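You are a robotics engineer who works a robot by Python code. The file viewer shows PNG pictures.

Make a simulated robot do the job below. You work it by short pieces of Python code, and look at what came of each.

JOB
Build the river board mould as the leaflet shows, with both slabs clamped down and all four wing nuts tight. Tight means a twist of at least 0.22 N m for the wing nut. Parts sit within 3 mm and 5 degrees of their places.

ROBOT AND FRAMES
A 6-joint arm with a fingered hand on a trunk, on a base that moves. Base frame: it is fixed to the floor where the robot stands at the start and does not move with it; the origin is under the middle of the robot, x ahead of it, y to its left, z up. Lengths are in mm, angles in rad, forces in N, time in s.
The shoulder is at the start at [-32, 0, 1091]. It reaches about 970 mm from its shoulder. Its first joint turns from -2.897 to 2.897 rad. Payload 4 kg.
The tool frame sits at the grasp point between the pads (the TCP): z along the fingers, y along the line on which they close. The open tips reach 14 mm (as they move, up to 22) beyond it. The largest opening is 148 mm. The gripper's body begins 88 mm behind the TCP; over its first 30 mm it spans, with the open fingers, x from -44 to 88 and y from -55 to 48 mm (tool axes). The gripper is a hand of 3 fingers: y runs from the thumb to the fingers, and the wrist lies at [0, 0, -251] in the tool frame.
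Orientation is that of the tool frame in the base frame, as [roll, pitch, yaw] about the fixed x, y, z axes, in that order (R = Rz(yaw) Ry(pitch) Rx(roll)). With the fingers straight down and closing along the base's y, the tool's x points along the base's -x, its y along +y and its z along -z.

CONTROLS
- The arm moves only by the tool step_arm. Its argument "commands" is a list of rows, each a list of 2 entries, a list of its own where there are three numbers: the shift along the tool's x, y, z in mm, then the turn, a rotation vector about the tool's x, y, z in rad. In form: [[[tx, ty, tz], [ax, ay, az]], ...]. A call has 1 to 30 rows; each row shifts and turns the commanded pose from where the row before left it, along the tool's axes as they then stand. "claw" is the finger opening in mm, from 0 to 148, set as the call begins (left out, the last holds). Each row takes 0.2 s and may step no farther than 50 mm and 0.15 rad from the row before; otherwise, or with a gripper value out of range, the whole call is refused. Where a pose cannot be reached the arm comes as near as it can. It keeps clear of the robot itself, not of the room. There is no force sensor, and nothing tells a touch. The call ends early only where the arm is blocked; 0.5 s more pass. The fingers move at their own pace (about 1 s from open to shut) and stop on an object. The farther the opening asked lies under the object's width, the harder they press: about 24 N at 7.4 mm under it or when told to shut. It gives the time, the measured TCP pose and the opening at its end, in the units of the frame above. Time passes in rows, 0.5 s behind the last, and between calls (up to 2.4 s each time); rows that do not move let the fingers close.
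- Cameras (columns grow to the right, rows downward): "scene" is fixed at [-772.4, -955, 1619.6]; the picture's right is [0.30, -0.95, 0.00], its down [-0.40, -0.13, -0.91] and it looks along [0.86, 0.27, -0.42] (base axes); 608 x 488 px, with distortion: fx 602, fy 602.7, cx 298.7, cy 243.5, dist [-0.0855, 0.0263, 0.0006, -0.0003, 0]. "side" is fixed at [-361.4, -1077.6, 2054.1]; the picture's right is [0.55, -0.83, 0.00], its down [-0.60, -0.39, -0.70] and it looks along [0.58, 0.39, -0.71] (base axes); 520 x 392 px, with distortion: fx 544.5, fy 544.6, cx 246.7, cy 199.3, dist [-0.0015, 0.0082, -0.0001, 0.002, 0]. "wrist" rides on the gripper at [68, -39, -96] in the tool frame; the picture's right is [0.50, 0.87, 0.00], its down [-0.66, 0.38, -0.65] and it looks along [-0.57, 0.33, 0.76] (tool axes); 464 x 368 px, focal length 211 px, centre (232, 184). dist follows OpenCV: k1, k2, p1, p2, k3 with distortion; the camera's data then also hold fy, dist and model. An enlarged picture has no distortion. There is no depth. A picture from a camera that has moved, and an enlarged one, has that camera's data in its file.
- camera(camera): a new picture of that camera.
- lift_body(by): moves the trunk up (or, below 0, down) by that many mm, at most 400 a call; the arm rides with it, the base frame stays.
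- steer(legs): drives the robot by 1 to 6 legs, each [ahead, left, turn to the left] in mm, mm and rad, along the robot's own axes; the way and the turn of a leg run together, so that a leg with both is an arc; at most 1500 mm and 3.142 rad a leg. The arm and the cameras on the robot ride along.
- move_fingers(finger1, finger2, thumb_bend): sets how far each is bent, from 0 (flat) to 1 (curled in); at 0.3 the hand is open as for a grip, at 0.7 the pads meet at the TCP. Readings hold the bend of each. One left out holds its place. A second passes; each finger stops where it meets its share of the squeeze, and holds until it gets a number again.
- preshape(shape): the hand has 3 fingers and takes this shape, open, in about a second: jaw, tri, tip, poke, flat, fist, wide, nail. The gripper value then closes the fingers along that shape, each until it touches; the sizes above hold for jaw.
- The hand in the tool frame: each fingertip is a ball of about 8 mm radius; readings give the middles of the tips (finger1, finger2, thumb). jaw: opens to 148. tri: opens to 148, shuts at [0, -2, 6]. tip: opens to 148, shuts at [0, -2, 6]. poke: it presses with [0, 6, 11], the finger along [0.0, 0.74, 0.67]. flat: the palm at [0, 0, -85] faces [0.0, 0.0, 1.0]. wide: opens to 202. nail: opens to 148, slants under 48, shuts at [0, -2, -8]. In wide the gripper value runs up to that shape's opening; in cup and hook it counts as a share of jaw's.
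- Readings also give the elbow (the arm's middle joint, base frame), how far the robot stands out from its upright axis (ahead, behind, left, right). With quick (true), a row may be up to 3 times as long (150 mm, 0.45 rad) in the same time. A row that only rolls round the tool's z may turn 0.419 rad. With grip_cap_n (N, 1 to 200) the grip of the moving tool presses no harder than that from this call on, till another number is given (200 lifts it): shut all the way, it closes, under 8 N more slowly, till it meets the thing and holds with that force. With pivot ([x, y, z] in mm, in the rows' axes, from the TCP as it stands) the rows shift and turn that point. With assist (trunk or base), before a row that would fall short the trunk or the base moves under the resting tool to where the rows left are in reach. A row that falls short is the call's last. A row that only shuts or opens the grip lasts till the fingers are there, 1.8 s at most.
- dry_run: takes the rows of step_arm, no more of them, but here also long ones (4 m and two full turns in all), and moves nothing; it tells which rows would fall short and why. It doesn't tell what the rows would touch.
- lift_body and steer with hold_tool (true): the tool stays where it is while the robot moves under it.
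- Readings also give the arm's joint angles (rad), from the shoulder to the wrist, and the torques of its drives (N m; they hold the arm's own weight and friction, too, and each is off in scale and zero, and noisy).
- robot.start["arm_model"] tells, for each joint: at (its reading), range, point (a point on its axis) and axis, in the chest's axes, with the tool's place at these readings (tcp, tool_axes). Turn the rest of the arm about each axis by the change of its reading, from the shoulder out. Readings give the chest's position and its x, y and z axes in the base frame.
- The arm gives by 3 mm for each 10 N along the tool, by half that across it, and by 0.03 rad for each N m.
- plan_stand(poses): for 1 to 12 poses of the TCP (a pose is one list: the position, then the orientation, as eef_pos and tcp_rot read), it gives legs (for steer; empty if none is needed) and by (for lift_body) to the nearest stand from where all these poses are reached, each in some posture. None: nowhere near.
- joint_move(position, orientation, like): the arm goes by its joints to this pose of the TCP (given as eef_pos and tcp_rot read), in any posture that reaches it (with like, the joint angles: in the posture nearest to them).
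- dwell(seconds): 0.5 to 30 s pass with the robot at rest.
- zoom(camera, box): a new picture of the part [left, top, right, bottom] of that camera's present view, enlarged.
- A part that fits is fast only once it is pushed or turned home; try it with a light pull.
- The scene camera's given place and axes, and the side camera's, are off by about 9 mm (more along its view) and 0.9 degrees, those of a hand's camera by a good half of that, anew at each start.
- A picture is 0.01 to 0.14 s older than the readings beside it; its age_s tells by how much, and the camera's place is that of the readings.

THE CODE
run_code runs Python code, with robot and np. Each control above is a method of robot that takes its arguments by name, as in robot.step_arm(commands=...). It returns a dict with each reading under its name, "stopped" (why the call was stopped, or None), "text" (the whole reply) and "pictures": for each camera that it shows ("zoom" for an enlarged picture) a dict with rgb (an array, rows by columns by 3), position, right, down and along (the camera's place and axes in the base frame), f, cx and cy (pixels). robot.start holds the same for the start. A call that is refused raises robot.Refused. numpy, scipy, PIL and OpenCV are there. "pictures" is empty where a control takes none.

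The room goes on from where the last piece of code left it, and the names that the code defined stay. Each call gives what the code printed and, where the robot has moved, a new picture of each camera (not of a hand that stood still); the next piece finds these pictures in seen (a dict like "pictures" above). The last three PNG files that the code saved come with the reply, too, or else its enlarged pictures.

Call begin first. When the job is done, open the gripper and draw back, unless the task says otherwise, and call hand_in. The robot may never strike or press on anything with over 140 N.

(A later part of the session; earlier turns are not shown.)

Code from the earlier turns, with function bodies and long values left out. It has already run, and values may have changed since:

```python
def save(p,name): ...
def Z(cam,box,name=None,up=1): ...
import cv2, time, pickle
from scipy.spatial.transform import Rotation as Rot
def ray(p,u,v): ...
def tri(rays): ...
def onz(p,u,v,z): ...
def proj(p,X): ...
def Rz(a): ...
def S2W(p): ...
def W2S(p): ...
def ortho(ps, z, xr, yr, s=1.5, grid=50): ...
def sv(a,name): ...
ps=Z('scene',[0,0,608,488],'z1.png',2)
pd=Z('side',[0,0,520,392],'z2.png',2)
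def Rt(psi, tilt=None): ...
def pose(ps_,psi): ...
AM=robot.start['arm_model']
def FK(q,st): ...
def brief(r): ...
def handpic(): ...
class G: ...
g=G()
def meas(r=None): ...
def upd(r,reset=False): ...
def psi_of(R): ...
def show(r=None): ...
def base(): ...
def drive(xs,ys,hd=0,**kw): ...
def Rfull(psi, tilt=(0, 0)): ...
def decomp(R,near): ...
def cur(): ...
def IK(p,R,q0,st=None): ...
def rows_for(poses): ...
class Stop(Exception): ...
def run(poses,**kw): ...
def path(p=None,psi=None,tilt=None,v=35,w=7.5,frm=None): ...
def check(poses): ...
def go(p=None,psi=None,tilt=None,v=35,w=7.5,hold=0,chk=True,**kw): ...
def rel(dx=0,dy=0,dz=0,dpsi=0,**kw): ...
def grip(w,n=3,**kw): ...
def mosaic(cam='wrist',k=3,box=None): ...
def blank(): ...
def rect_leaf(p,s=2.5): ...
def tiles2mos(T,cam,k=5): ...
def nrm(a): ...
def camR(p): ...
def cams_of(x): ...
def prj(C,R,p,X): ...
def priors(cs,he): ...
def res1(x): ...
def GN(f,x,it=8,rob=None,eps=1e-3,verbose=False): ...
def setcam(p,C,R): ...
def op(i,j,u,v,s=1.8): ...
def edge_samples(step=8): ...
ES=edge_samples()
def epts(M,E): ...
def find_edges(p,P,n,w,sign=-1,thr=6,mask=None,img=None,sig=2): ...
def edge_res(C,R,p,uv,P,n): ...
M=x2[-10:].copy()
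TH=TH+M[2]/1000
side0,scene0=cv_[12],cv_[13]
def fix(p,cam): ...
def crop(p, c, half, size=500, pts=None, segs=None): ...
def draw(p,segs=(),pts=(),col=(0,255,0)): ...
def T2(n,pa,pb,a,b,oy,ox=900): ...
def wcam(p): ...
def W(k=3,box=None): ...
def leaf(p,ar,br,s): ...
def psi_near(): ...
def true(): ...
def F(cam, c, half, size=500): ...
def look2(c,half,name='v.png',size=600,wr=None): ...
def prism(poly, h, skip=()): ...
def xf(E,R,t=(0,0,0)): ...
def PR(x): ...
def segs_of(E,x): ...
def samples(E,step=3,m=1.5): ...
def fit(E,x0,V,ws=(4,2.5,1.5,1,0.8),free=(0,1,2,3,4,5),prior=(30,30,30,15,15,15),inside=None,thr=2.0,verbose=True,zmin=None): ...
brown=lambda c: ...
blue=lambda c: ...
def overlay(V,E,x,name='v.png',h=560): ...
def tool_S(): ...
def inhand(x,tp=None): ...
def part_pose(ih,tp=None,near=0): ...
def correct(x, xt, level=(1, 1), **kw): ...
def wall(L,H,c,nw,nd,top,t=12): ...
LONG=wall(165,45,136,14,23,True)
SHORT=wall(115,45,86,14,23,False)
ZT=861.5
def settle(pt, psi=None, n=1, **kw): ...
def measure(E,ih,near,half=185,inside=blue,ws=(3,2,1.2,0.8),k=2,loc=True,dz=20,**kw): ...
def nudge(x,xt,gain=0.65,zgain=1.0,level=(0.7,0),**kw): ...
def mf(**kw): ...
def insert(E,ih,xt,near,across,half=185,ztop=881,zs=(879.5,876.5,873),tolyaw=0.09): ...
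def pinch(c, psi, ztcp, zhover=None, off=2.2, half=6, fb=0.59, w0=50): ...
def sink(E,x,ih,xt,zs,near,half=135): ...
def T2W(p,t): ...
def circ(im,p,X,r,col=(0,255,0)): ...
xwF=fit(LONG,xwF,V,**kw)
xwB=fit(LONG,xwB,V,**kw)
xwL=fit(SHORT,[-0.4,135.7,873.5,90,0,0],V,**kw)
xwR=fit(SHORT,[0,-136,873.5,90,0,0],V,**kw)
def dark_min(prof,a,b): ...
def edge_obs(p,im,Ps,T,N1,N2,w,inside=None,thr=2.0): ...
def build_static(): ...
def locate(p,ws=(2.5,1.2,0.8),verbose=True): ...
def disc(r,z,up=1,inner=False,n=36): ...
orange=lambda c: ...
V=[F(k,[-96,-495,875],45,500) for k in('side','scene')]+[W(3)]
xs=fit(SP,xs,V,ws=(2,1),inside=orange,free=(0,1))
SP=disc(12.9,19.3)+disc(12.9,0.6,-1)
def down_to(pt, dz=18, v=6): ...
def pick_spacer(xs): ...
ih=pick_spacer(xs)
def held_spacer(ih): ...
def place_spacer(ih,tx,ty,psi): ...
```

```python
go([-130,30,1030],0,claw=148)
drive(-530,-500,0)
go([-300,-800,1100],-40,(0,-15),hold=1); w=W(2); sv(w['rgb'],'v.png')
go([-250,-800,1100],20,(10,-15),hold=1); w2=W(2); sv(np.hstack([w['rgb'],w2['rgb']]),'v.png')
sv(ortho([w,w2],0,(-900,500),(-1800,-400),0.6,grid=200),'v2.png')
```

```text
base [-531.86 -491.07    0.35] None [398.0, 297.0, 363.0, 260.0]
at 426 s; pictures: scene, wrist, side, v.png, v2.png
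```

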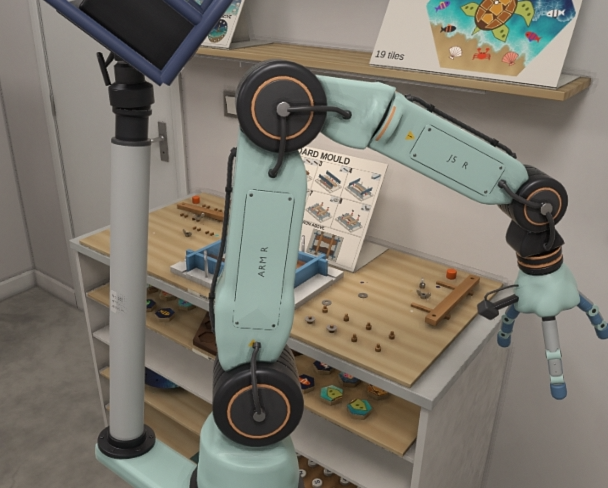

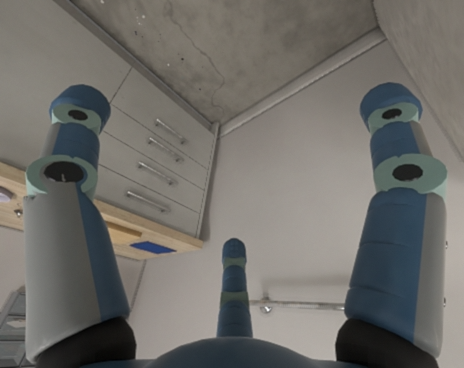

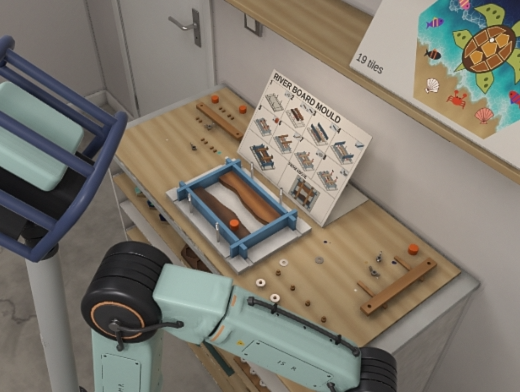

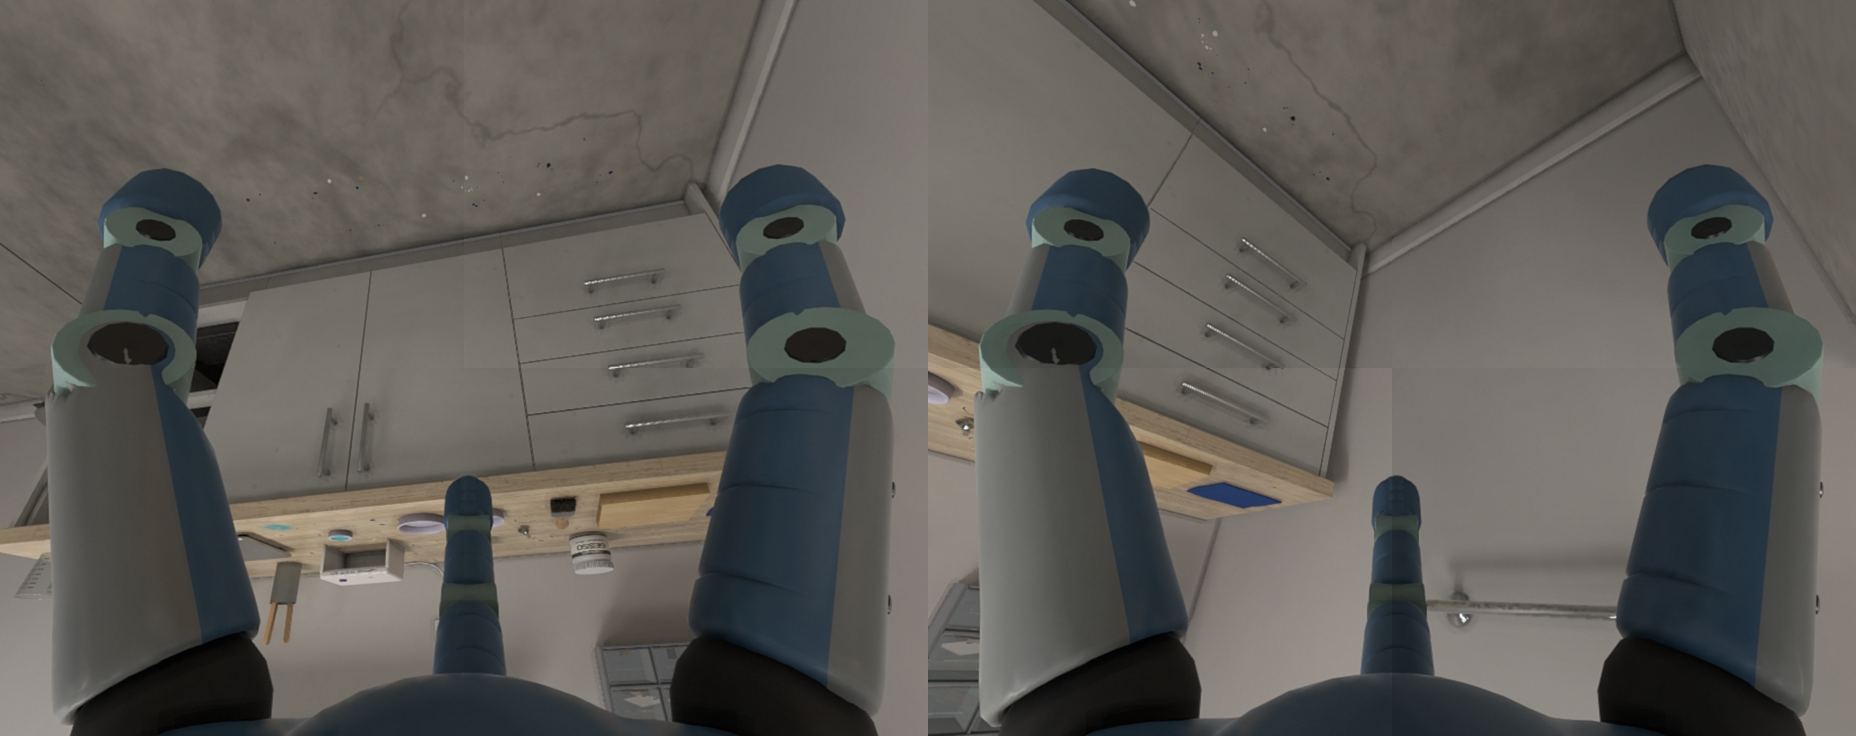

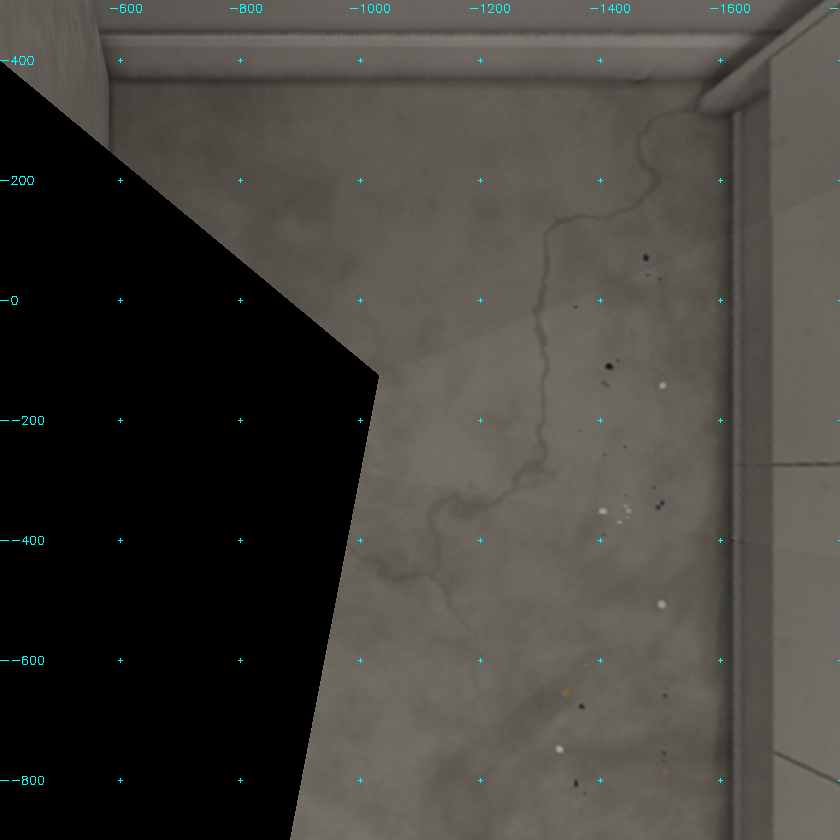

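```python
psf=fix(ps,'scene')
for n,u in[('front right top',(1114,190)),('front left top',(253,88))]: print(n,W2S(onz(psf,u[0]/2,u[1]/2,1412)))
go([-170,-490,1100],0,(0,0))
drive(-530,-1010,0); drive(-530,-1010,90); drive(-300,-960,90)
upd(robot.lift_body(by=-90),True); show(); print(g.st['elbow'],W2S(g.st['elbow']))
```

```text
front right top [  76.07 -665.13 1412.  ]
front left top [  78.18  561.54 1412.  ]
base [ -530.26 -1015.42     0.58] None [416.0, 297.0, 362.0, 260.0]
base [ -531.17 -1008.1     90.02] None [415.0, 297.0, 362.0, 260.0]
base [-297.66 -957.64   89.45] None [416.0, 297.0, 363.0, 260.0]
t 442.4 S [-301.37 -596.99 1012.1 ] psi 89.7 tilt [-0.23  0.03] dcmd [0. 0. 0.] w 148.0 stop None
   q [-0.007, -0.11, 0.0, 1.915, 0.003, 1.14, 0.012] tau [0.1, -11.2, -0.42, -5.79, 0.03, -0.36, -0.14] tips [[69.9, 41.0, 6.1], [-71.2, 40.3, 5.6], [-0.1, -81.8, 6.2]]
[-46.2, -1201.0, 1374.6] [-298.32 -930.17 1374.6 ]
at 442 s; pictures: scene, wrist, side
```

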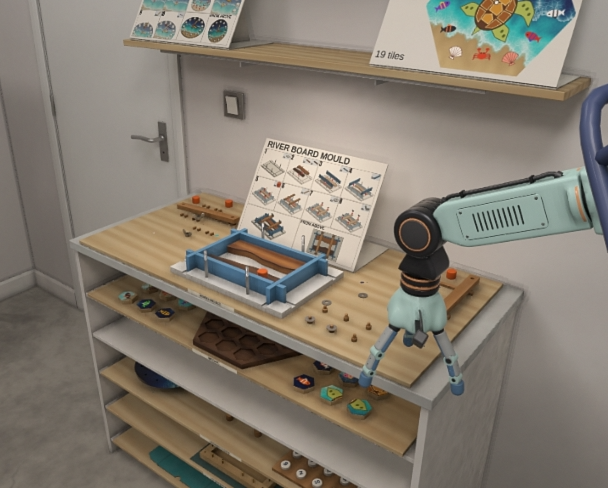

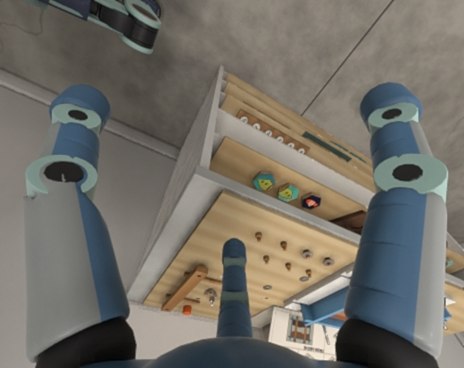

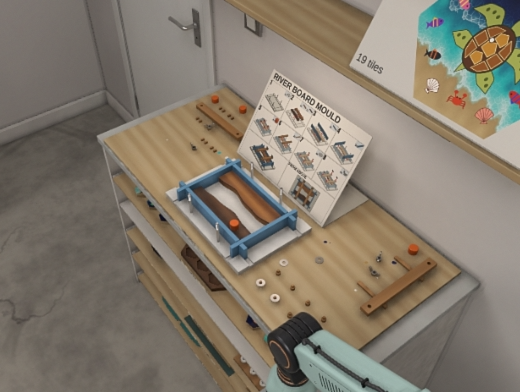

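```python
pdf=fix(pd,'side')
x_,e=tri([ray(psf,734/2,135/2),ray(pdf,699/2,133/2)]); print('poster corner',W2S(x_),e)
def planeof(p,a,b):
    o,d1=ray(p,a[0]/2,a[1]/2); _,d2=ray(p,b[0]/2,b[1]/2); n=np.cross(d1,d2); return n,n@o
for nm,(a,b,c,d) in {'front bottom':((253,98),(1116,205),(448,0),(1040,380))}.items():
    n,k=planeof(pdf,c,d)
    for u in(a,b):
        o,dd=ray(psf,u[0]/2,u[1]/2); print(nm,W2S(o+dd*(k-n@o)/(n@dd)))
def pts_arm(q,st):
    out=[]
    for j in(3,5):
        p=np.array(AM['point'][j],float)
        for i in range(j-1,-1,-1):
            ax=np.array(AM['axis'][i],float)
            if np.linalg.norm(ax)<0.5: continue
            o=np.array(AM['point'][i]); p=o+Rot.from_rotvec(ax/np.linalg.norm(ax)*(q[i]-AM['at'][i])).as_matrix()@(p-o)
        out.append(W2S(np.array(st['chest position'])+np.array(st['chest axes']).T@p))
    return out
st=dict(g.st); st['chest position']=np.array(st['chest position'])+S2W([-60,-925,0])-S2W([*base()[:2],0])
for P in([304,-415,880],[304,-415,940],[100,-500,950]):
    q,e=IK(S2W(P),Rfull(60),np.array([0.5,0.7,0,1.2,0,1,0]),st); print(P,e,q,pts_arm(q,st))
```

```text
poster corner [ 161.3  -215.93 1408.18] [0.5882294998418331, 0.5882294998418305]
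front bottom [ 162.51  675.49 1381.75]
front bottom [ 144.83 -653.31 1386.17]
[304, -415, 880] 2.9480923333691125e-13 [ 0.62  0.75  0.    0.98  0.12  1.26 -0.12] [array([ 103.35, -690.15, 1201.22]), array([ 304.11, -415.19, 1130.67])]
[304, -415, 940] 1.4579861816337348e-11 [ 0.63  0.71  0.    0.87  0.12  1.4  -0.11] [array([ 101.07, -696.65, 1211.62]), array([ 304.11, -415.19, 1190.67])]
[100, -500, 950] 9.629112495821678e-12 [0.37 0.19 0.   1.71 0.08 1.06 0.12] [array([ -21.42, -796.42, 1336.16]), array([ 100.14, -500.18, 1200.67])]
at 442 s; pictures: none, as the robot has not moved
```

```python
drive(-60,-930,90)
go([150,-480,970],70,(0,0),claw=70); go([303,-415,930],60,hold=2); show(); print(W2S(g.st['elbow']))
V=[side0,scene0,W(3)]
xs=fit(SP,[304,-415.5,ZT,0,0,0],V[2:],ws=(5,3,2,1,0.8),inside=orange,free=(0,1)); fit(SP,xs,V[:2],ws=(3,2,1,0.8),inside=orange,free=(0,1))
overlay([crop(V[2],xs[:3]+[0,0,10],60)],SP,xs,h=500); print(true())
```

```text
base [ -54.22 -929.12   89.85] None [416.0, 316.0, 362.0, 260.0]
t 448.7 S [ 302.16 -414.43  929.9 ] psi 60.0 tilt [-0.37 -0.29] dcmd [-0.84  0.57 -0.1 ] w 70.2 stop None
   q [0.614, 0.723, 0.0, 0.88, 0.117, 1.386, -0.105] tau [2.26, -24.94, -0.4, -6.23, -0.05, -0.34, -0.09] tips [[36.7, 20.6, 5.3], [-36.9, 20.1, 6.1], [0.7, -44.2, 5.7]]
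[ 102.64 -695.35 1207.2 ]
fit [ 303.39 -414.86  861.5     0.      0.      0.  ] n [49] med 0.16 inl 0.94
fit [ 303.58 -415.86  861.5     0.      0.      0.  ] n [52, 53] med 0.19 inl 0.97
(array([ 303.33, -414.7 ,  929.58]), np.float64(59.940619899271695), array([-0.31, -0.3 ]))
at 449 s; pictures: scene, wrist, side, v.png
```

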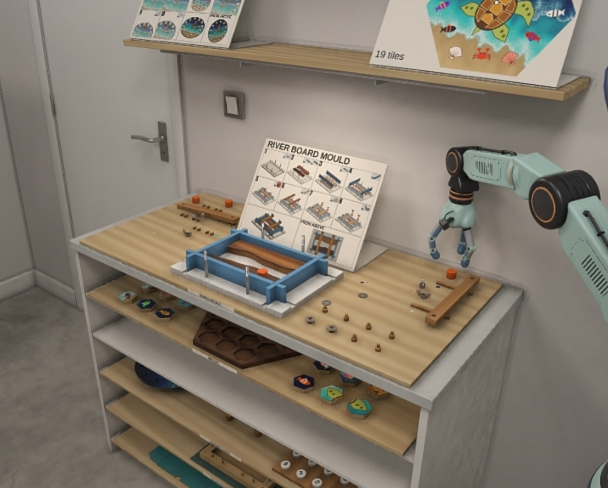

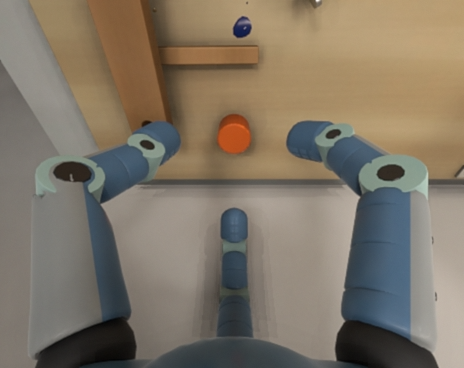

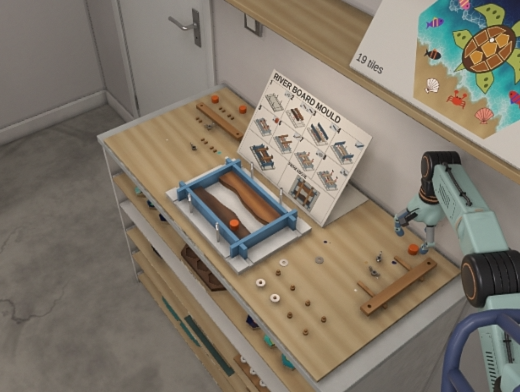

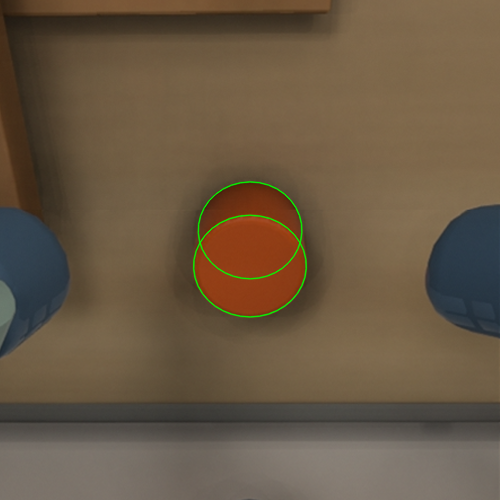

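```python
ih=pick_spacer(xs)
go([280,-420,960],v=15); go([-96,-496,950],70,v=25)
def set_spacer(ih,x,y):
    down_to([x,y,ZT+ih[0][2]-0.3],dz=15,v=3); grip(44,4); rel(dz=45,v=10,hold=1)
set_spacer(ih,-96,-496)
w=W(3); xs=fit(SP,[-96,-496,ZT,0,0,0],[w],ws=(5,3,2,1,0.8),inside=orange,free=(0,1)); blank()
go([-60,-560,1000],90,claw=100)
```

```text
down [ 304.36 -414.36  878.89] err [ 0.96  0.51 -1.11]
t 454.5 S [ 303.6 -413.7  878.4] psi 60.0 tilt [-0.23 -0.17] dcmd [ 0.59  1.45 -2.7 ] w 21.0 stop None
   q [0.606, 0.749, 0.0, 0.974, 0.119, 1.264, -0.11] tau [2.38, -24.95, -0.33, -6.28, 0.03, -0.3, -0.15] tips [[16.4, 10.3, 6.1], [-16.6, 9.8, 6.2], [-0.3, -17.2, 6.2]]
t 456.7 S [ 303.53 -413.52  918.4 ] psi 60.0 tilt [-0.23 -0.17] dcmd [ 0.52  1.64 -2.7 ] w 21.0 stop None
   q [0.613, 0.726, 0.0, 0.902, 0.117, 1.358, -0.106] tau [2.31, -25.32, -0.39, -6.07, 0.03, -0.38, -0.15] tips [[16.4, 10.3, 6.1], [-16.2, 9.8, 5.9], [-0.3, -17.2, 6.2]]
fit [ 305.38 -412.41  901.65    0.     -0.43   -0.74] n [45] med 0.29 inl 0.91
in hand [-0.29  1.77 17.1 ]
down [ -96.29 -496.57  878.42] err [-0.29 -0.57  0.12]
fit [ -96.28 -494.84  861.5     0.      0.      0.  ] n [50] med 0.21 inl 0.88
at 469 s; pictures: scene, wrist, side, v.png
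```

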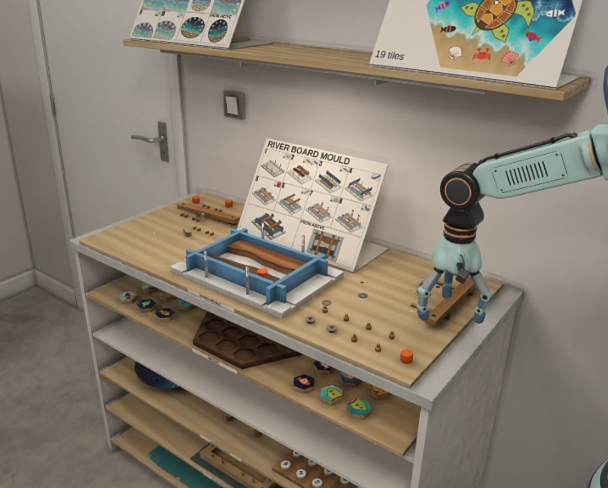

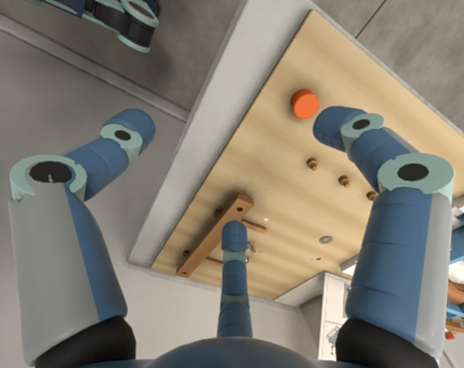

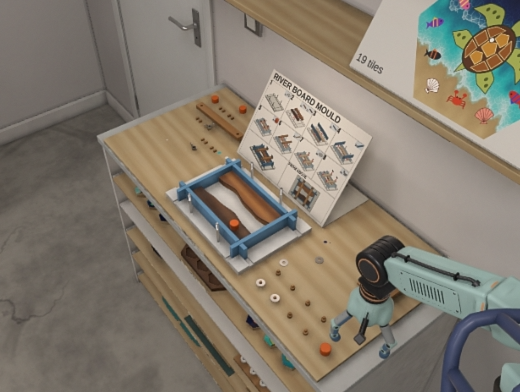

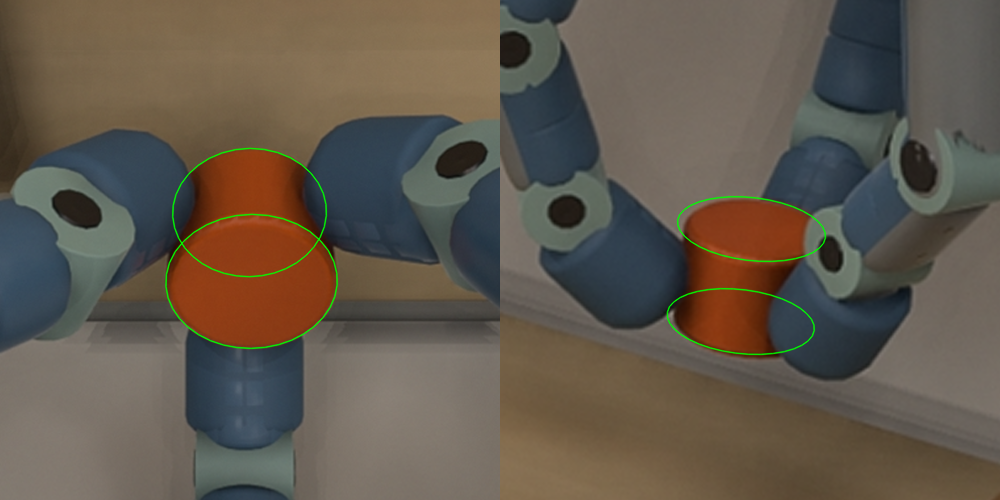

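```python
drive(-530,-1010,90); upd(robot.lift_body(by=90),True); drive(-530,-1010,0); drive(-530,20,0); drive(-475,20,0)
go([-100,-400,1000],20,(0,0),claw=70); go([-96,-495,925],0,hold=2)
w=W(3); xs=fit(SP,[-96,-495,ZT,0,0,0],[w],ws=(5,3,2,1,0.8),inside=orange,free=(0,1))
ih=pick_spacer(xs); go([None,None,995],v=20)
xsBR=place_spacer(ih,56,-70,120)
```

```text
base [ -524.28 -1009.26    89.96] None [419.0, 316.0, 363.0, 260.0]
base [ -530.19 -1009.35    -0.39] None [420.0, 297.0, 363.0, 260.0]
base [-524.54   18.94   -1.02] None [419.0, 297.0, 362.0, 260.0]
base [-473.05   19.23    0.06] None [419.0, 297.0, 362.0, 260.0]
fit [ -94.92 -496.47  861.5     0.      0.      0.  ] n [50] med 0.32 inl 0.84
down [ -94.09 -494.84  880.17] err [0.83 1.63 0.17]
t 500.9 S [ -94.4  -495.57  880.  ] psi -0.4 tilt [ 0.15 -0.17] dcmd [ 1.35  2.43 -0.8 ] w 23.0 stop None
   q [0.911, 0.901, 0.0, 1.052, 0.145, 1.091, -0.969] tau [2.97, -25.61, -0.38, -5.94, -0.02, -0.29, -0.12] tips [[16.3, 9.1, 6.4], [-16.1, 9.2, 6.1], [-0.3, -19.7, 5.3]]
t 502.9 S [ -95.01 -496.85  920.4 ] psi -0.2 tilt [ 0.15 -0.11] dcmd [ 0.75  1.15 -0.4 ] w 22.9 stop None
   q [0.92, 0.853, 0.0, 1.025, 0.14, 1.166, -0.967] tau [3.4, -24.78, -0.43, -6.24, -0.02, -0.23, -0.18] tips [[16.3, 9.1, 6.4], [-15.7, 9.6, 5.5], [-0.3, -19.7, 5.3]]
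fit [ -95.24 -496.8   903.64    0.     -1.22   -0.75] n [46] med 0.12 inl 0.87
in hand [-0.28 -0.61 17.94]
spacer [ 55.04 -70.86 920.41 119.85   0.01   0.71]
spacer [ 54.77 -68.89 902.54 119.85   0.8   -0.1 ]
spacer [ 55.14 -69.59 902.66 119.84   0.43  -0.97]
spacer [ 55.08 -69.69 902.57 119.84   0.56  -0.78]
spacer [ 55.75 -70.62 898.74 119.88  -0.41  -1.04]
t 513.7 S [ 56.54 -70.5  916.2 ] psi 119.7 tilt [-0.12  0.1 ] dcmd [ 0.93 -0.01  1.08] w 23.5 stop None
   q [0.164, 0.552, 0.0, 1.515, 0.033, 0.92, -2.274] tau [0.36, -20.63, -0.37, -5.06, -0.09, -0.35, -0.07] tips [[16.3, 8.5, 5.8], [-15.8, 8.9, 5.3], [-0.3, -18.7, 4.9]]
t 515.1 S [ 56.29 -70.69 915.7 ] psi 119.7 tilt [-0.15  0.15] dcmd [ 0.68 -0.21  0.58] w 29.3 stop None
   q [0.164, 0.552, 0.0, 1.515, 0.035, 0.92, -2.274] tau [0.09, -21.57, -0.51, -5.66, 0.11, -0.68, -0.13] tips [[19.2, 10.9, 6.5], [-18.6, 9.8, 5.4], [-0.5, -22.2, 6.0]]
locate n 51 267 med 0.17 d [-0.08 -0.17 -0.15] tcp [ 57.83 -70.57 985.4 ]
fit [ 56.82 -71.62 899.18   0.     0.     0.  ] n [50, 53, 50] med 0.28 inl 0.95
at 518 s; pictures: scene, wrist, side, v.png
```

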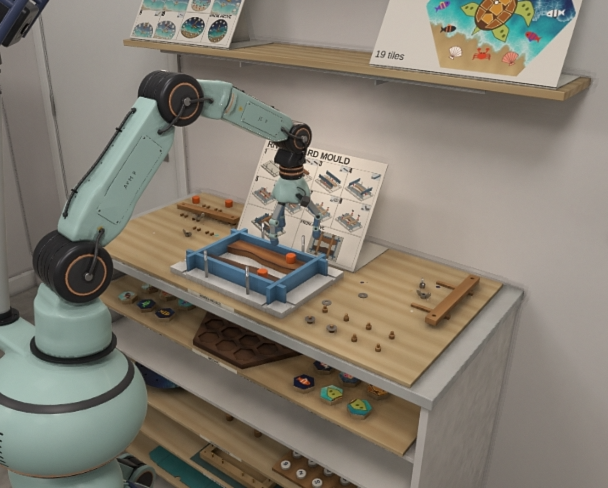

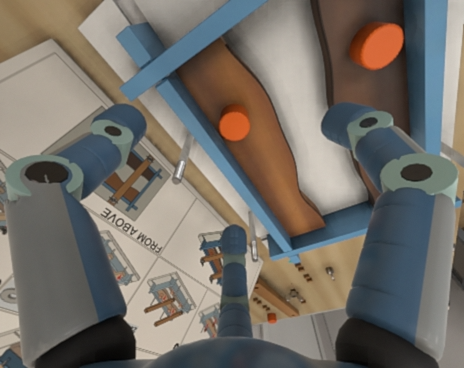

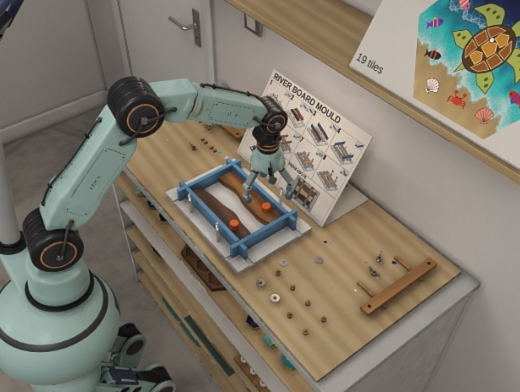

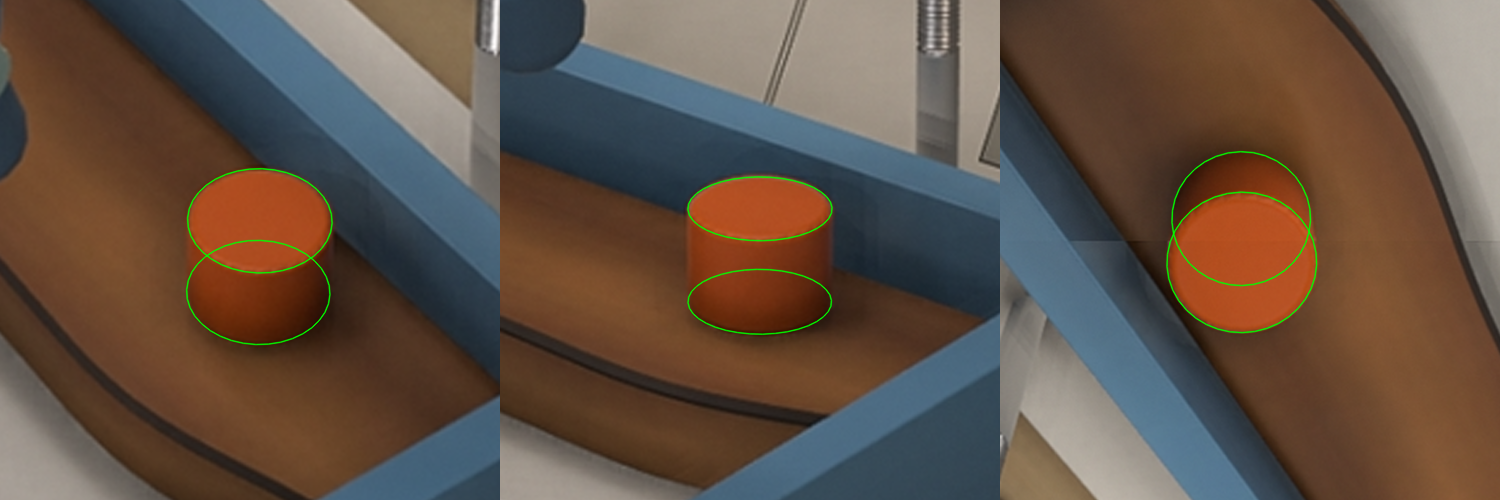

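```python
def set_held(tx,ty):
    for k in range(4):
        x=held_spacer(ih); e=np.array([tx*0.995,ty])-x[:2]
        if np.hypot(*e)<0.55: break
        rel(0.6*e[0],0.6*e[1],0,hold=1)
    rel(0,0,898.8-x[2],v=1.5,hold=1); x=held_spacer(ih)
    grip(0,2,grip_cap_n=3); grip(32,4); rel(dz=30,v=5); go([None,None,985],claw=110,hold=1)
    w=locate(W(3)); V=[F(k,[tx,ty,910],45,500) for k in('side','scene')]+[w]
    x=fit(SP,[tx,ty,899,0,0,0],V,ws=(3,2,1,0.8),inside=orange,free=(0,1,2)); overlay(V[:2]+[crop(w,[tx,ty,910],45)],SP,x,h=400); return x
grip(33,3); go([55.5,-71,940],v=12,hold=1); w=locate(W(2)); p=W2S(w['tp']); rel(55.8-p[0],-71.2-p[1],917.8-p[2],v=5,hold=1)
grip(0,5,grip_cap_n=6); show(); rel(dz=2.5,v=1.5,hold=1)
xsBR=set_held(56,-70)
```

```text
locate n 23 228 med 0.19 d [-0.38  0.85  0.52] tcp [ 56.7  -71.63 940.82]
t 524.1 S [ 55.48 -71.09 917.6 ] psi 119.7 tilt [-0.12  0.1 ] dcmd [ 0.88 -0.52  0.62] w 23.6 stop None
   q [0.164, 0.545, 0.0, 1.518, 0.033, 0.923, -2.272] tau [0.62, -21.76, -0.25, -5.52, -0.05, -0.31, -0.14] tips [[16.5, 9.0, 4.9], [-15.7, 10.4, 5.1], [0.5, -18.8, 5.1]]
spacer [ 54.87 -69.94 901.09 119.84  -0.53  -0.53]
spacer [ 55.84 -69.26 901.03 119.83  -0.75  -0.72]
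spacer [ 55.74 -69.32 902.01 119.84  -0.53  -0.74]
spacer [ 55.01 -70.12 901.81 119.85   0.21   0.69]
spacer [ 55.86 -69.26 899.1  119.83  -0.66  -0.71]
locate n 52 269 med 0.18 d [ 0.28  0.18 -0.13] tcp [ 56.24 -69.3  984.62]
fit [ 56.14 -69.47 899.14   0.     0.     0.  ] n [52, 51, 50] med 0.32 inl 0.97
at 533 s; pictures: scene, wrist, side, v.png
```

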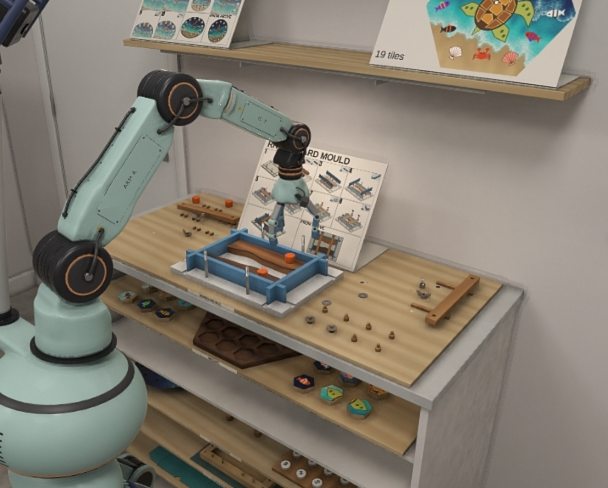

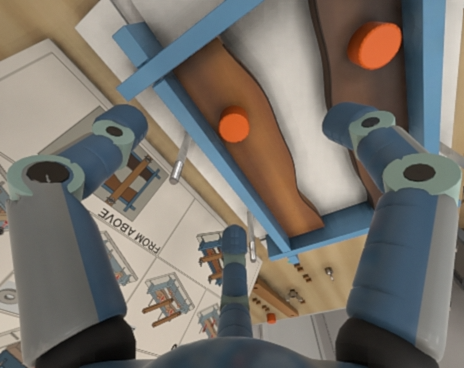

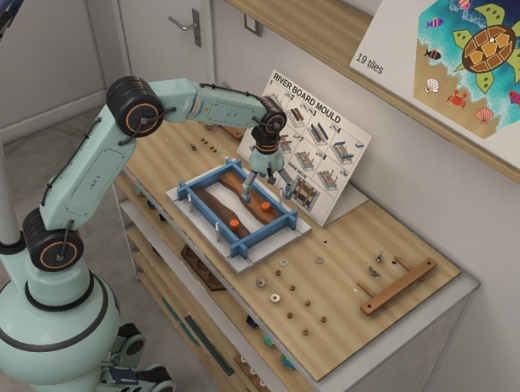

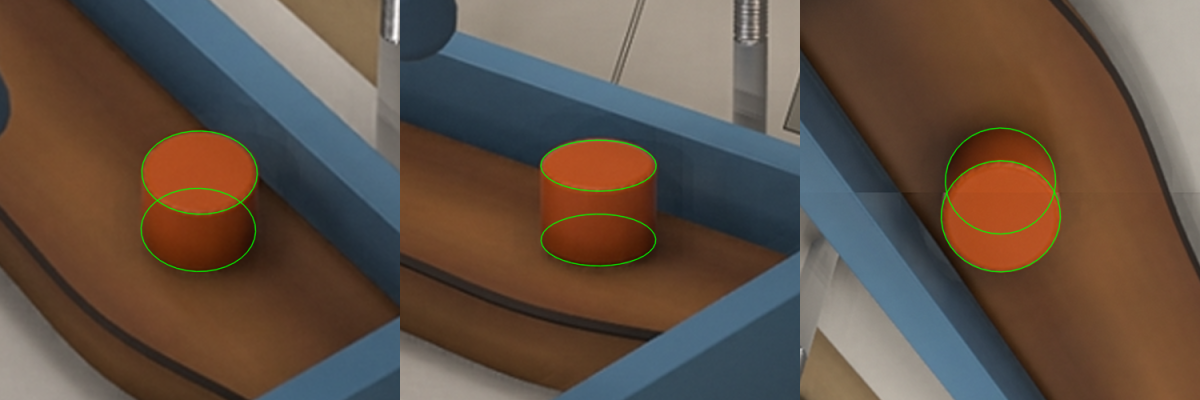

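```python
go([-130,20,1030],60,claw=148)
drive(-530,520,0)
go([-300,820,1100],150,(0,15),hold=1); w=W(2)
go([-250,820,1100],100,(10,15),hold=1); w2=W(2); sv(np.hstack([w['rgb'],w2['rgb']]),'v.png')
sv(ortho([w,w2],0,(-900,500),(400,1900),0.6,grid=200),'v2.png')
```

```text
base [-532.4   525.99    0.06] None [436.0, 297.0, 362.0, 260.0]
at 545 s; pictures: scene, wrist, side, v.png, v2.png
```

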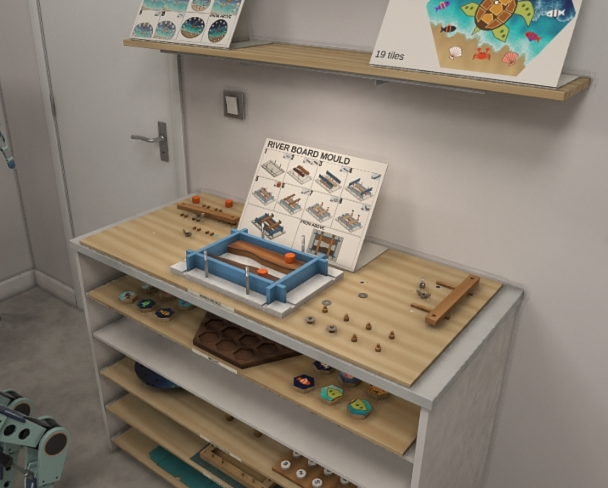

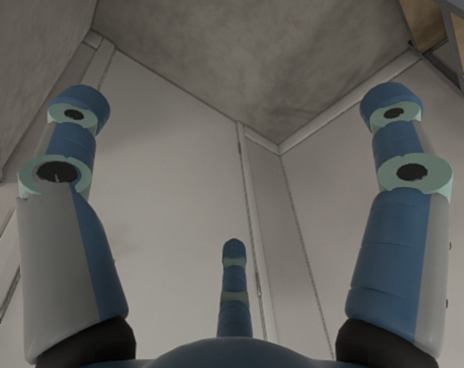

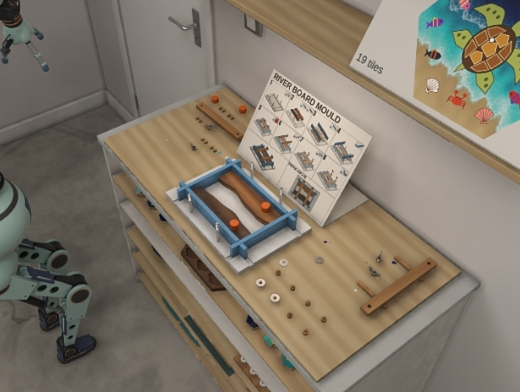

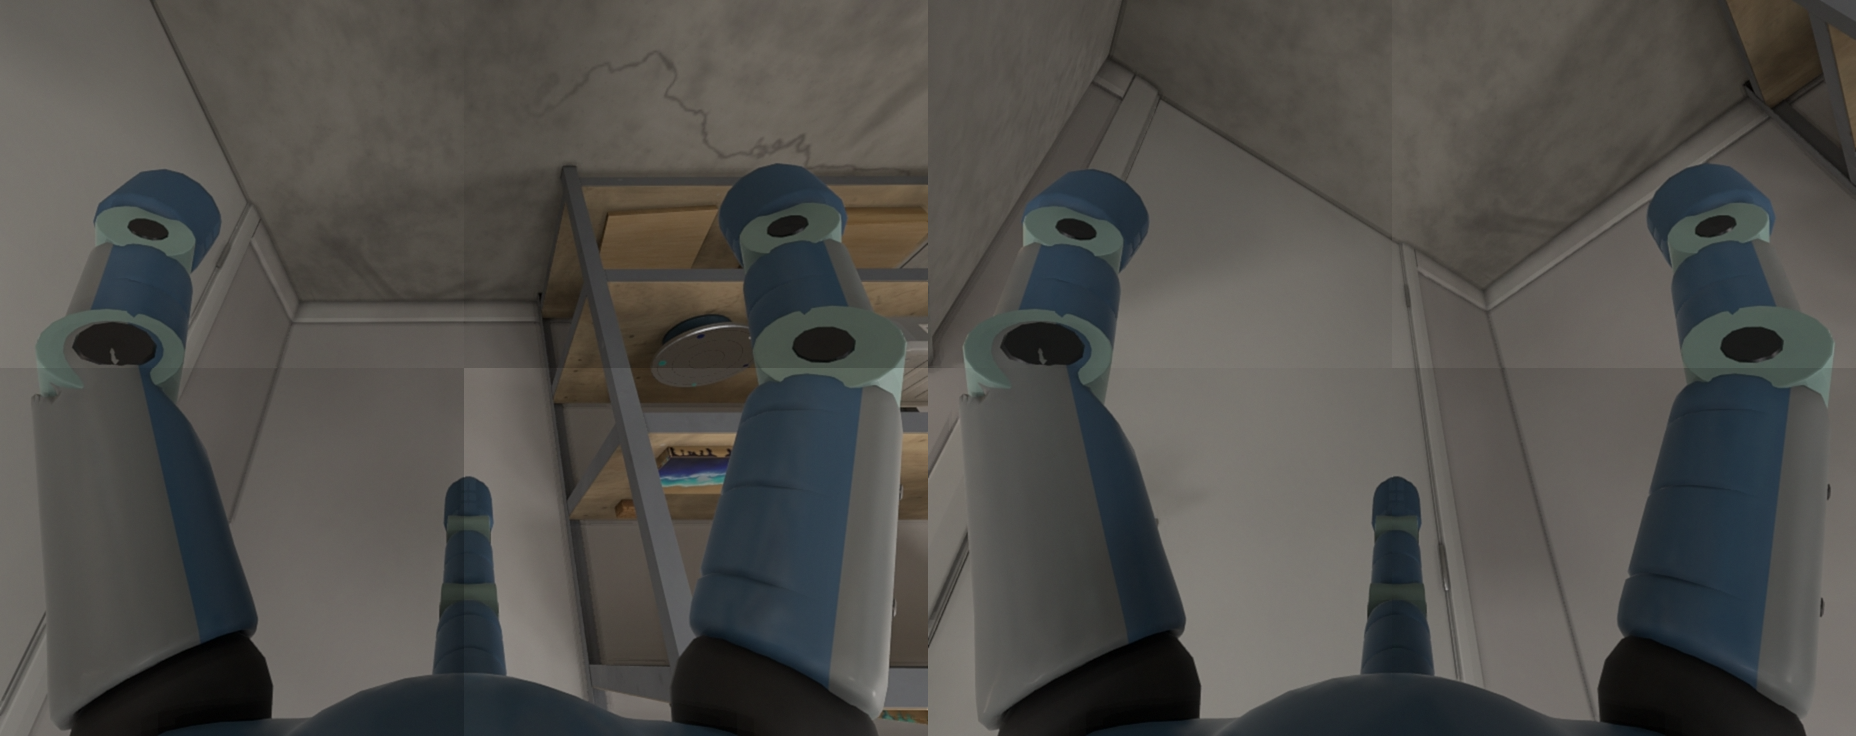

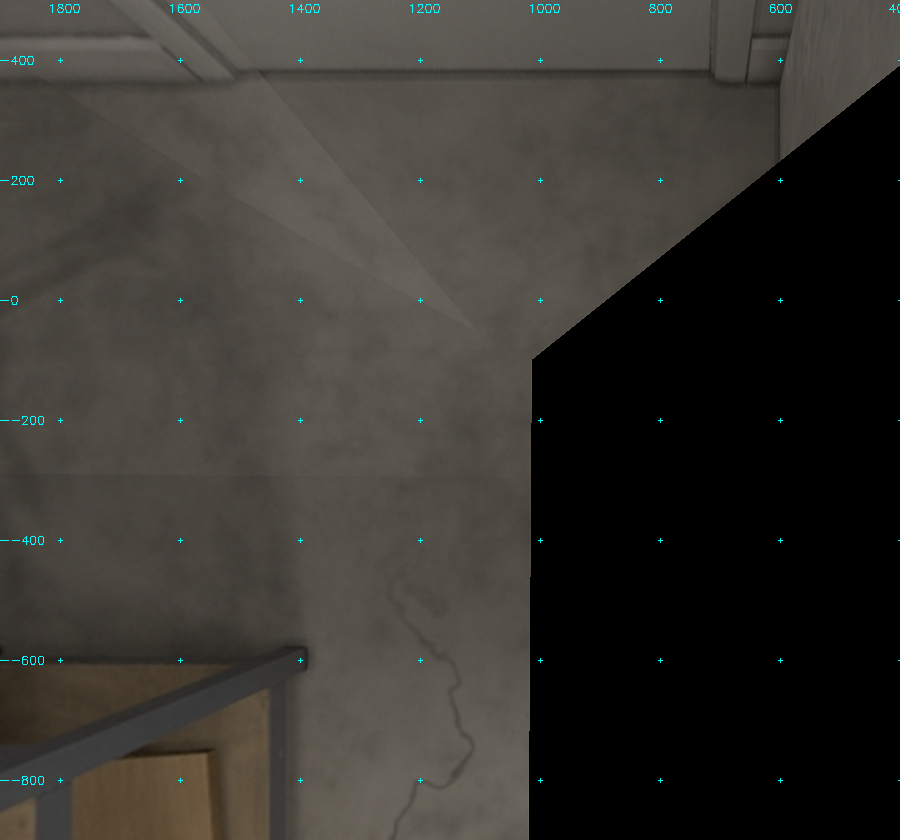

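```python
go([-170,520,1100],20,(0,0)); go([-430,170,1100],-60,claw=70)
drive(-530,935,0); upd(robot.lift_body(by=-90),True); print(cur())
drive(-40,935,0); show(); print(W2S(g.st['elbow']))
go([200,540,970],-20,(0,0)); go([273,509,930],0,hold=2); show(); print(W2S(g.st['elbow']))
w=W(3); xs=fit(SP,[273,509,ZT,0,0,0],[w],ws=(6,4,3,2,1,0.8),inside=orange,free=(0,1)); overlay([crop(w,xs[:3]+[0,0,10],60)],SP,xs,h=400)
```

```text
base [-531.48  935.64    0.12] None [260.0, 297.0, 363.0, 429.0]
(array([-427.99,  575.28, 1011.7 ]), np.float64(-59.74088563472803), array([ 0.08, -0.26]))
base [-35.49 933.72  -0.11] None [260.0, 316.0, 362.0, 429.0]
t 559.6 S [  64.2  573.6 1012. ] psi -60.3 tilt [ 0.1  -0.18] dcmd [0. 0. 0.] w 69.9 stop None
   q [1.347, -0.016, 0.0, 1.962, 0.211, 1.155, -0.38] tau [1.47, -10.11, -0.32, -5.94, -0.05, -0.31, -0.09] tips [[37.8, 20.5, 5.9], [-36.8, 21.2, 5.4], [0.1, -43.2, 5.9]]
[  11.77  899.07 1366.1 ]
t 562.5 S [274.35 509.59 928.9 ] psi 0.1 tilt [0.09 0.17] dcmd [ 1.35  0.59 -1.1 ] w 69.8 stop None
   q [0.948, 0.41, 0.0, 1.518, 0.183, 1.105, -1.026] tau [2.95, -19.49, -0.43, -5.66, 0.07, -0.35, -0.16] tips [[37.8, 20.5, 5.9], [-36.8, 21.2, 5.4], [0.1, -43.2, 5.9]]
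[  99.48  782.76 1301.6 ]
fit [270.54 505.28 861.5    0.     0.     0.  ] n [50] med 0.29 inl 0.80
at 562 s; pictures: scene, wrist, side, v.png
```

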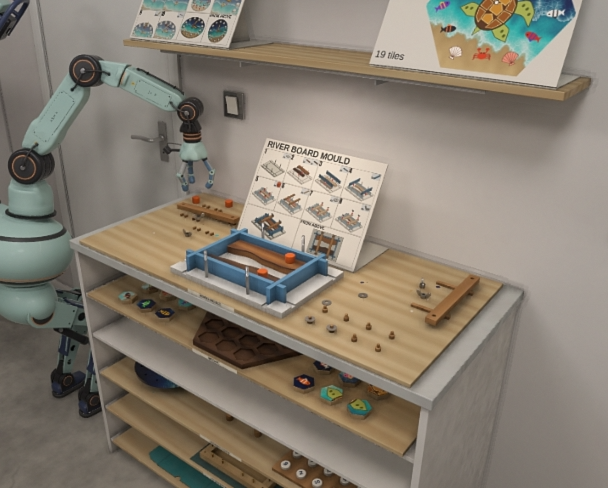

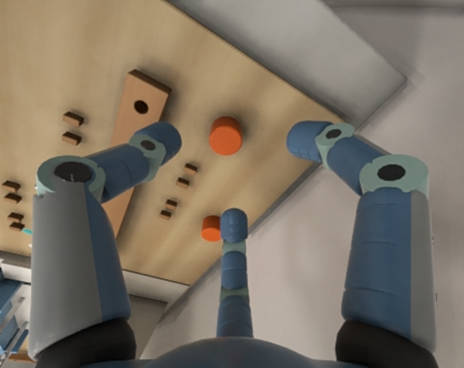

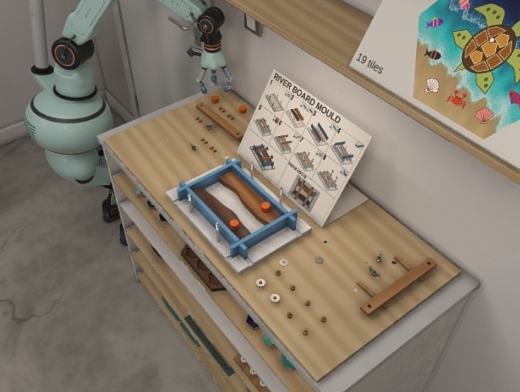

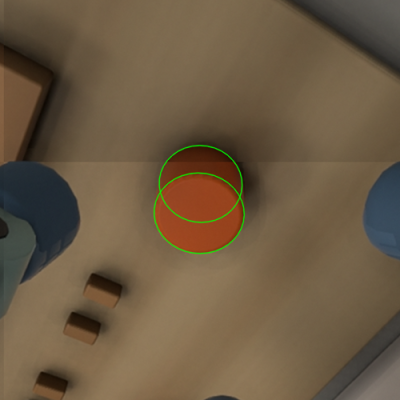

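```python
ih=pick_spacer(xs)
go([200,500,935],v=15); go([-60,490,935],-20,v=25); set_spacer(ih,-60,490)
go([200,430,945],0,claw=60); go([314,393,930],0,(4,0),v=20,hold=2); show(); print(W2S(g.st['elbow']))
w=W(3); xs=fit(SP,[315,393,ZT,0,0,0],[w],ws=(6,4,3,2,1,0.8),inside=orange,free=(0,1)); overlay([crop(w,xs[:3]+[0,0,10],60),F('side',[315,393,1020],200)],SP,xs,h=500)
```

```text
down [271.58 504.9  879.69] err [ 1.04 -0.38 -0.31]
t 568.7 S [271.01 504.37 879.5 ] psi 0.0 tilt [0.21 0.06] dcmd [ 1.97  0.23 -0.46] w 21.0 stop None
   q [0.946, 0.468, 0.0, 1.573, 0.195, 0.991, -1.049] tau [2.67, -19.87, -0.27, -5.66, 0.0, -0.28, -0.13] tips [[16.9, 9.4, 6.2], [-16.2, 9.5, 6.5], [-0.3, -17.1, 6.4]]
t 570.8 S [268.97 505.02 918.4 ] psi 0.0 tilt [0.21 0.06] dcmd [-0.07  0.88 -1.56] w 21.0 stop None
   q [0.958, 0.422, 0.0, 1.531, 0.188, 1.082, -1.042] tau [2.61, -19.68, -0.41, -5.66, 0.02, -0.34, -0.14] tips [[16.9, 9.4, 6.2], [-16.2, 9.5, 6.5], [-0.3, -17.1, 6.4]]
fit [271.38 505.72 901.73   0.    -0.56  -0.07] n [45] med 0.19 inl 0.84
in hand [ 0.38  1.87 17.01]
down [-59.88 490.26 877.82] err [ 0.12  0.26 -0.39]
t 584.9 S [313.17 394.34 929.2 ] psi -0.1 tilt [ 3.76 -0.06] dcmd [-0.83  1.34 -0.8 ] w 60.5 stop None
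   q [1.025, 0.742, 0.0, 0.946, 0.232, 1.321, -1.07] tau [4.03, -24.39, -0.39, -6.14, 0.12, -0.41, -0.16] tips [[32.8, 18.8, 6.4], [-32.8, 19.1, 6.0], [0.0, -38.0, 6.2]]
[ 123.11  691.07 1215.7 ]
fit [314.23 392.04 861.5    0.     0.     0.  ] n [50] med 0.40 inl 0.82
at 585 s; pictures: scene, wrist, side, v.png
```

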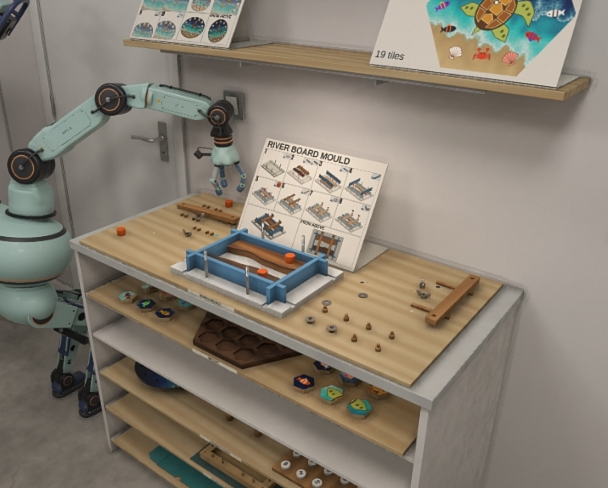

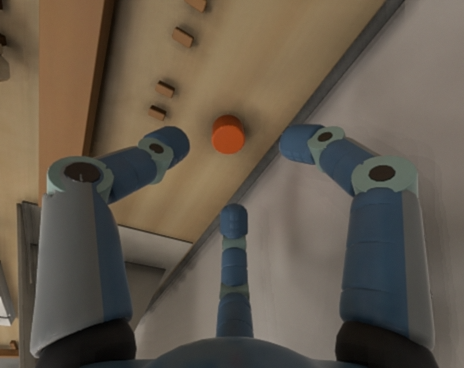

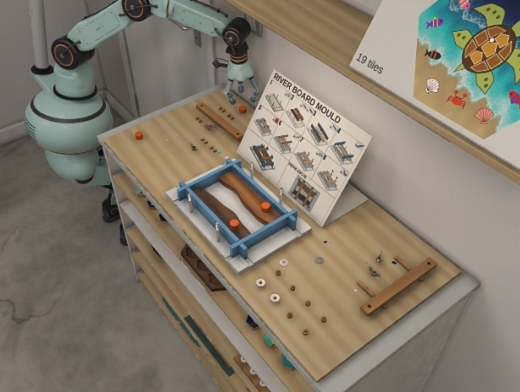

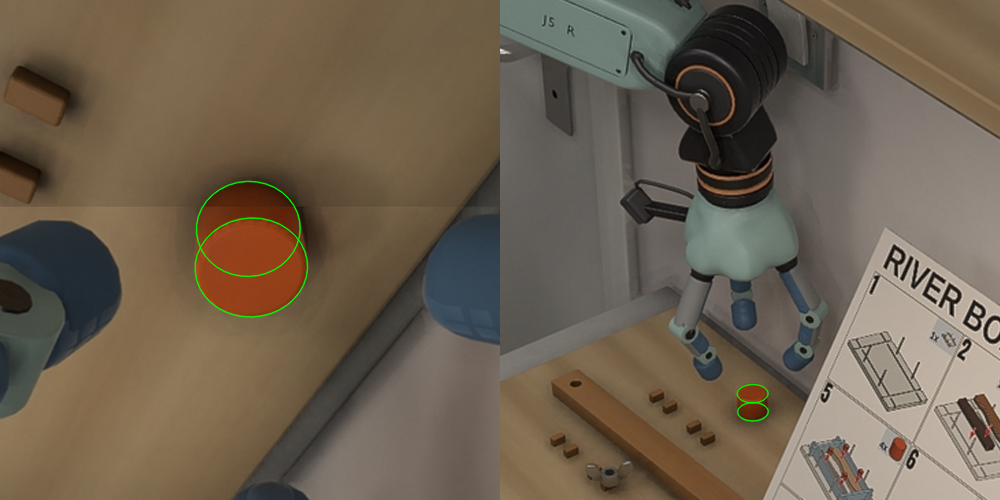

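```python
go([312,393,930],0,(8,0),w=2,hold=1)
a=F('scene',[360,430,1160],110,600); b=F('side',[360,430,1160],110,600); sv(np.hstack([a['rgb'],b['rgb']]),'v.png')
for u in[(451,187),(492,192),(491,245),(452,238)]:
    o,d=ray(psf,u[0]/2,u[1]/2); o=W2S(o); d=d@Rz(TH); print(o+d*(372-o[0])/d[0])
print(pts_arm(np.array(g.st['joint angles']),g.st))
```

```text
[ 372.    450.03 1238.06]
[ 372.    358.12 1241.02]
[ 372.    363.95 1153.13]
[ 372.    453.09 1151.83]
[array([ 111.61,  697.23, 1230.12]), array([ 275.93,  395.23, 1178.42])]
at 586 s; pictures: scene, wrist, side, v.png
```

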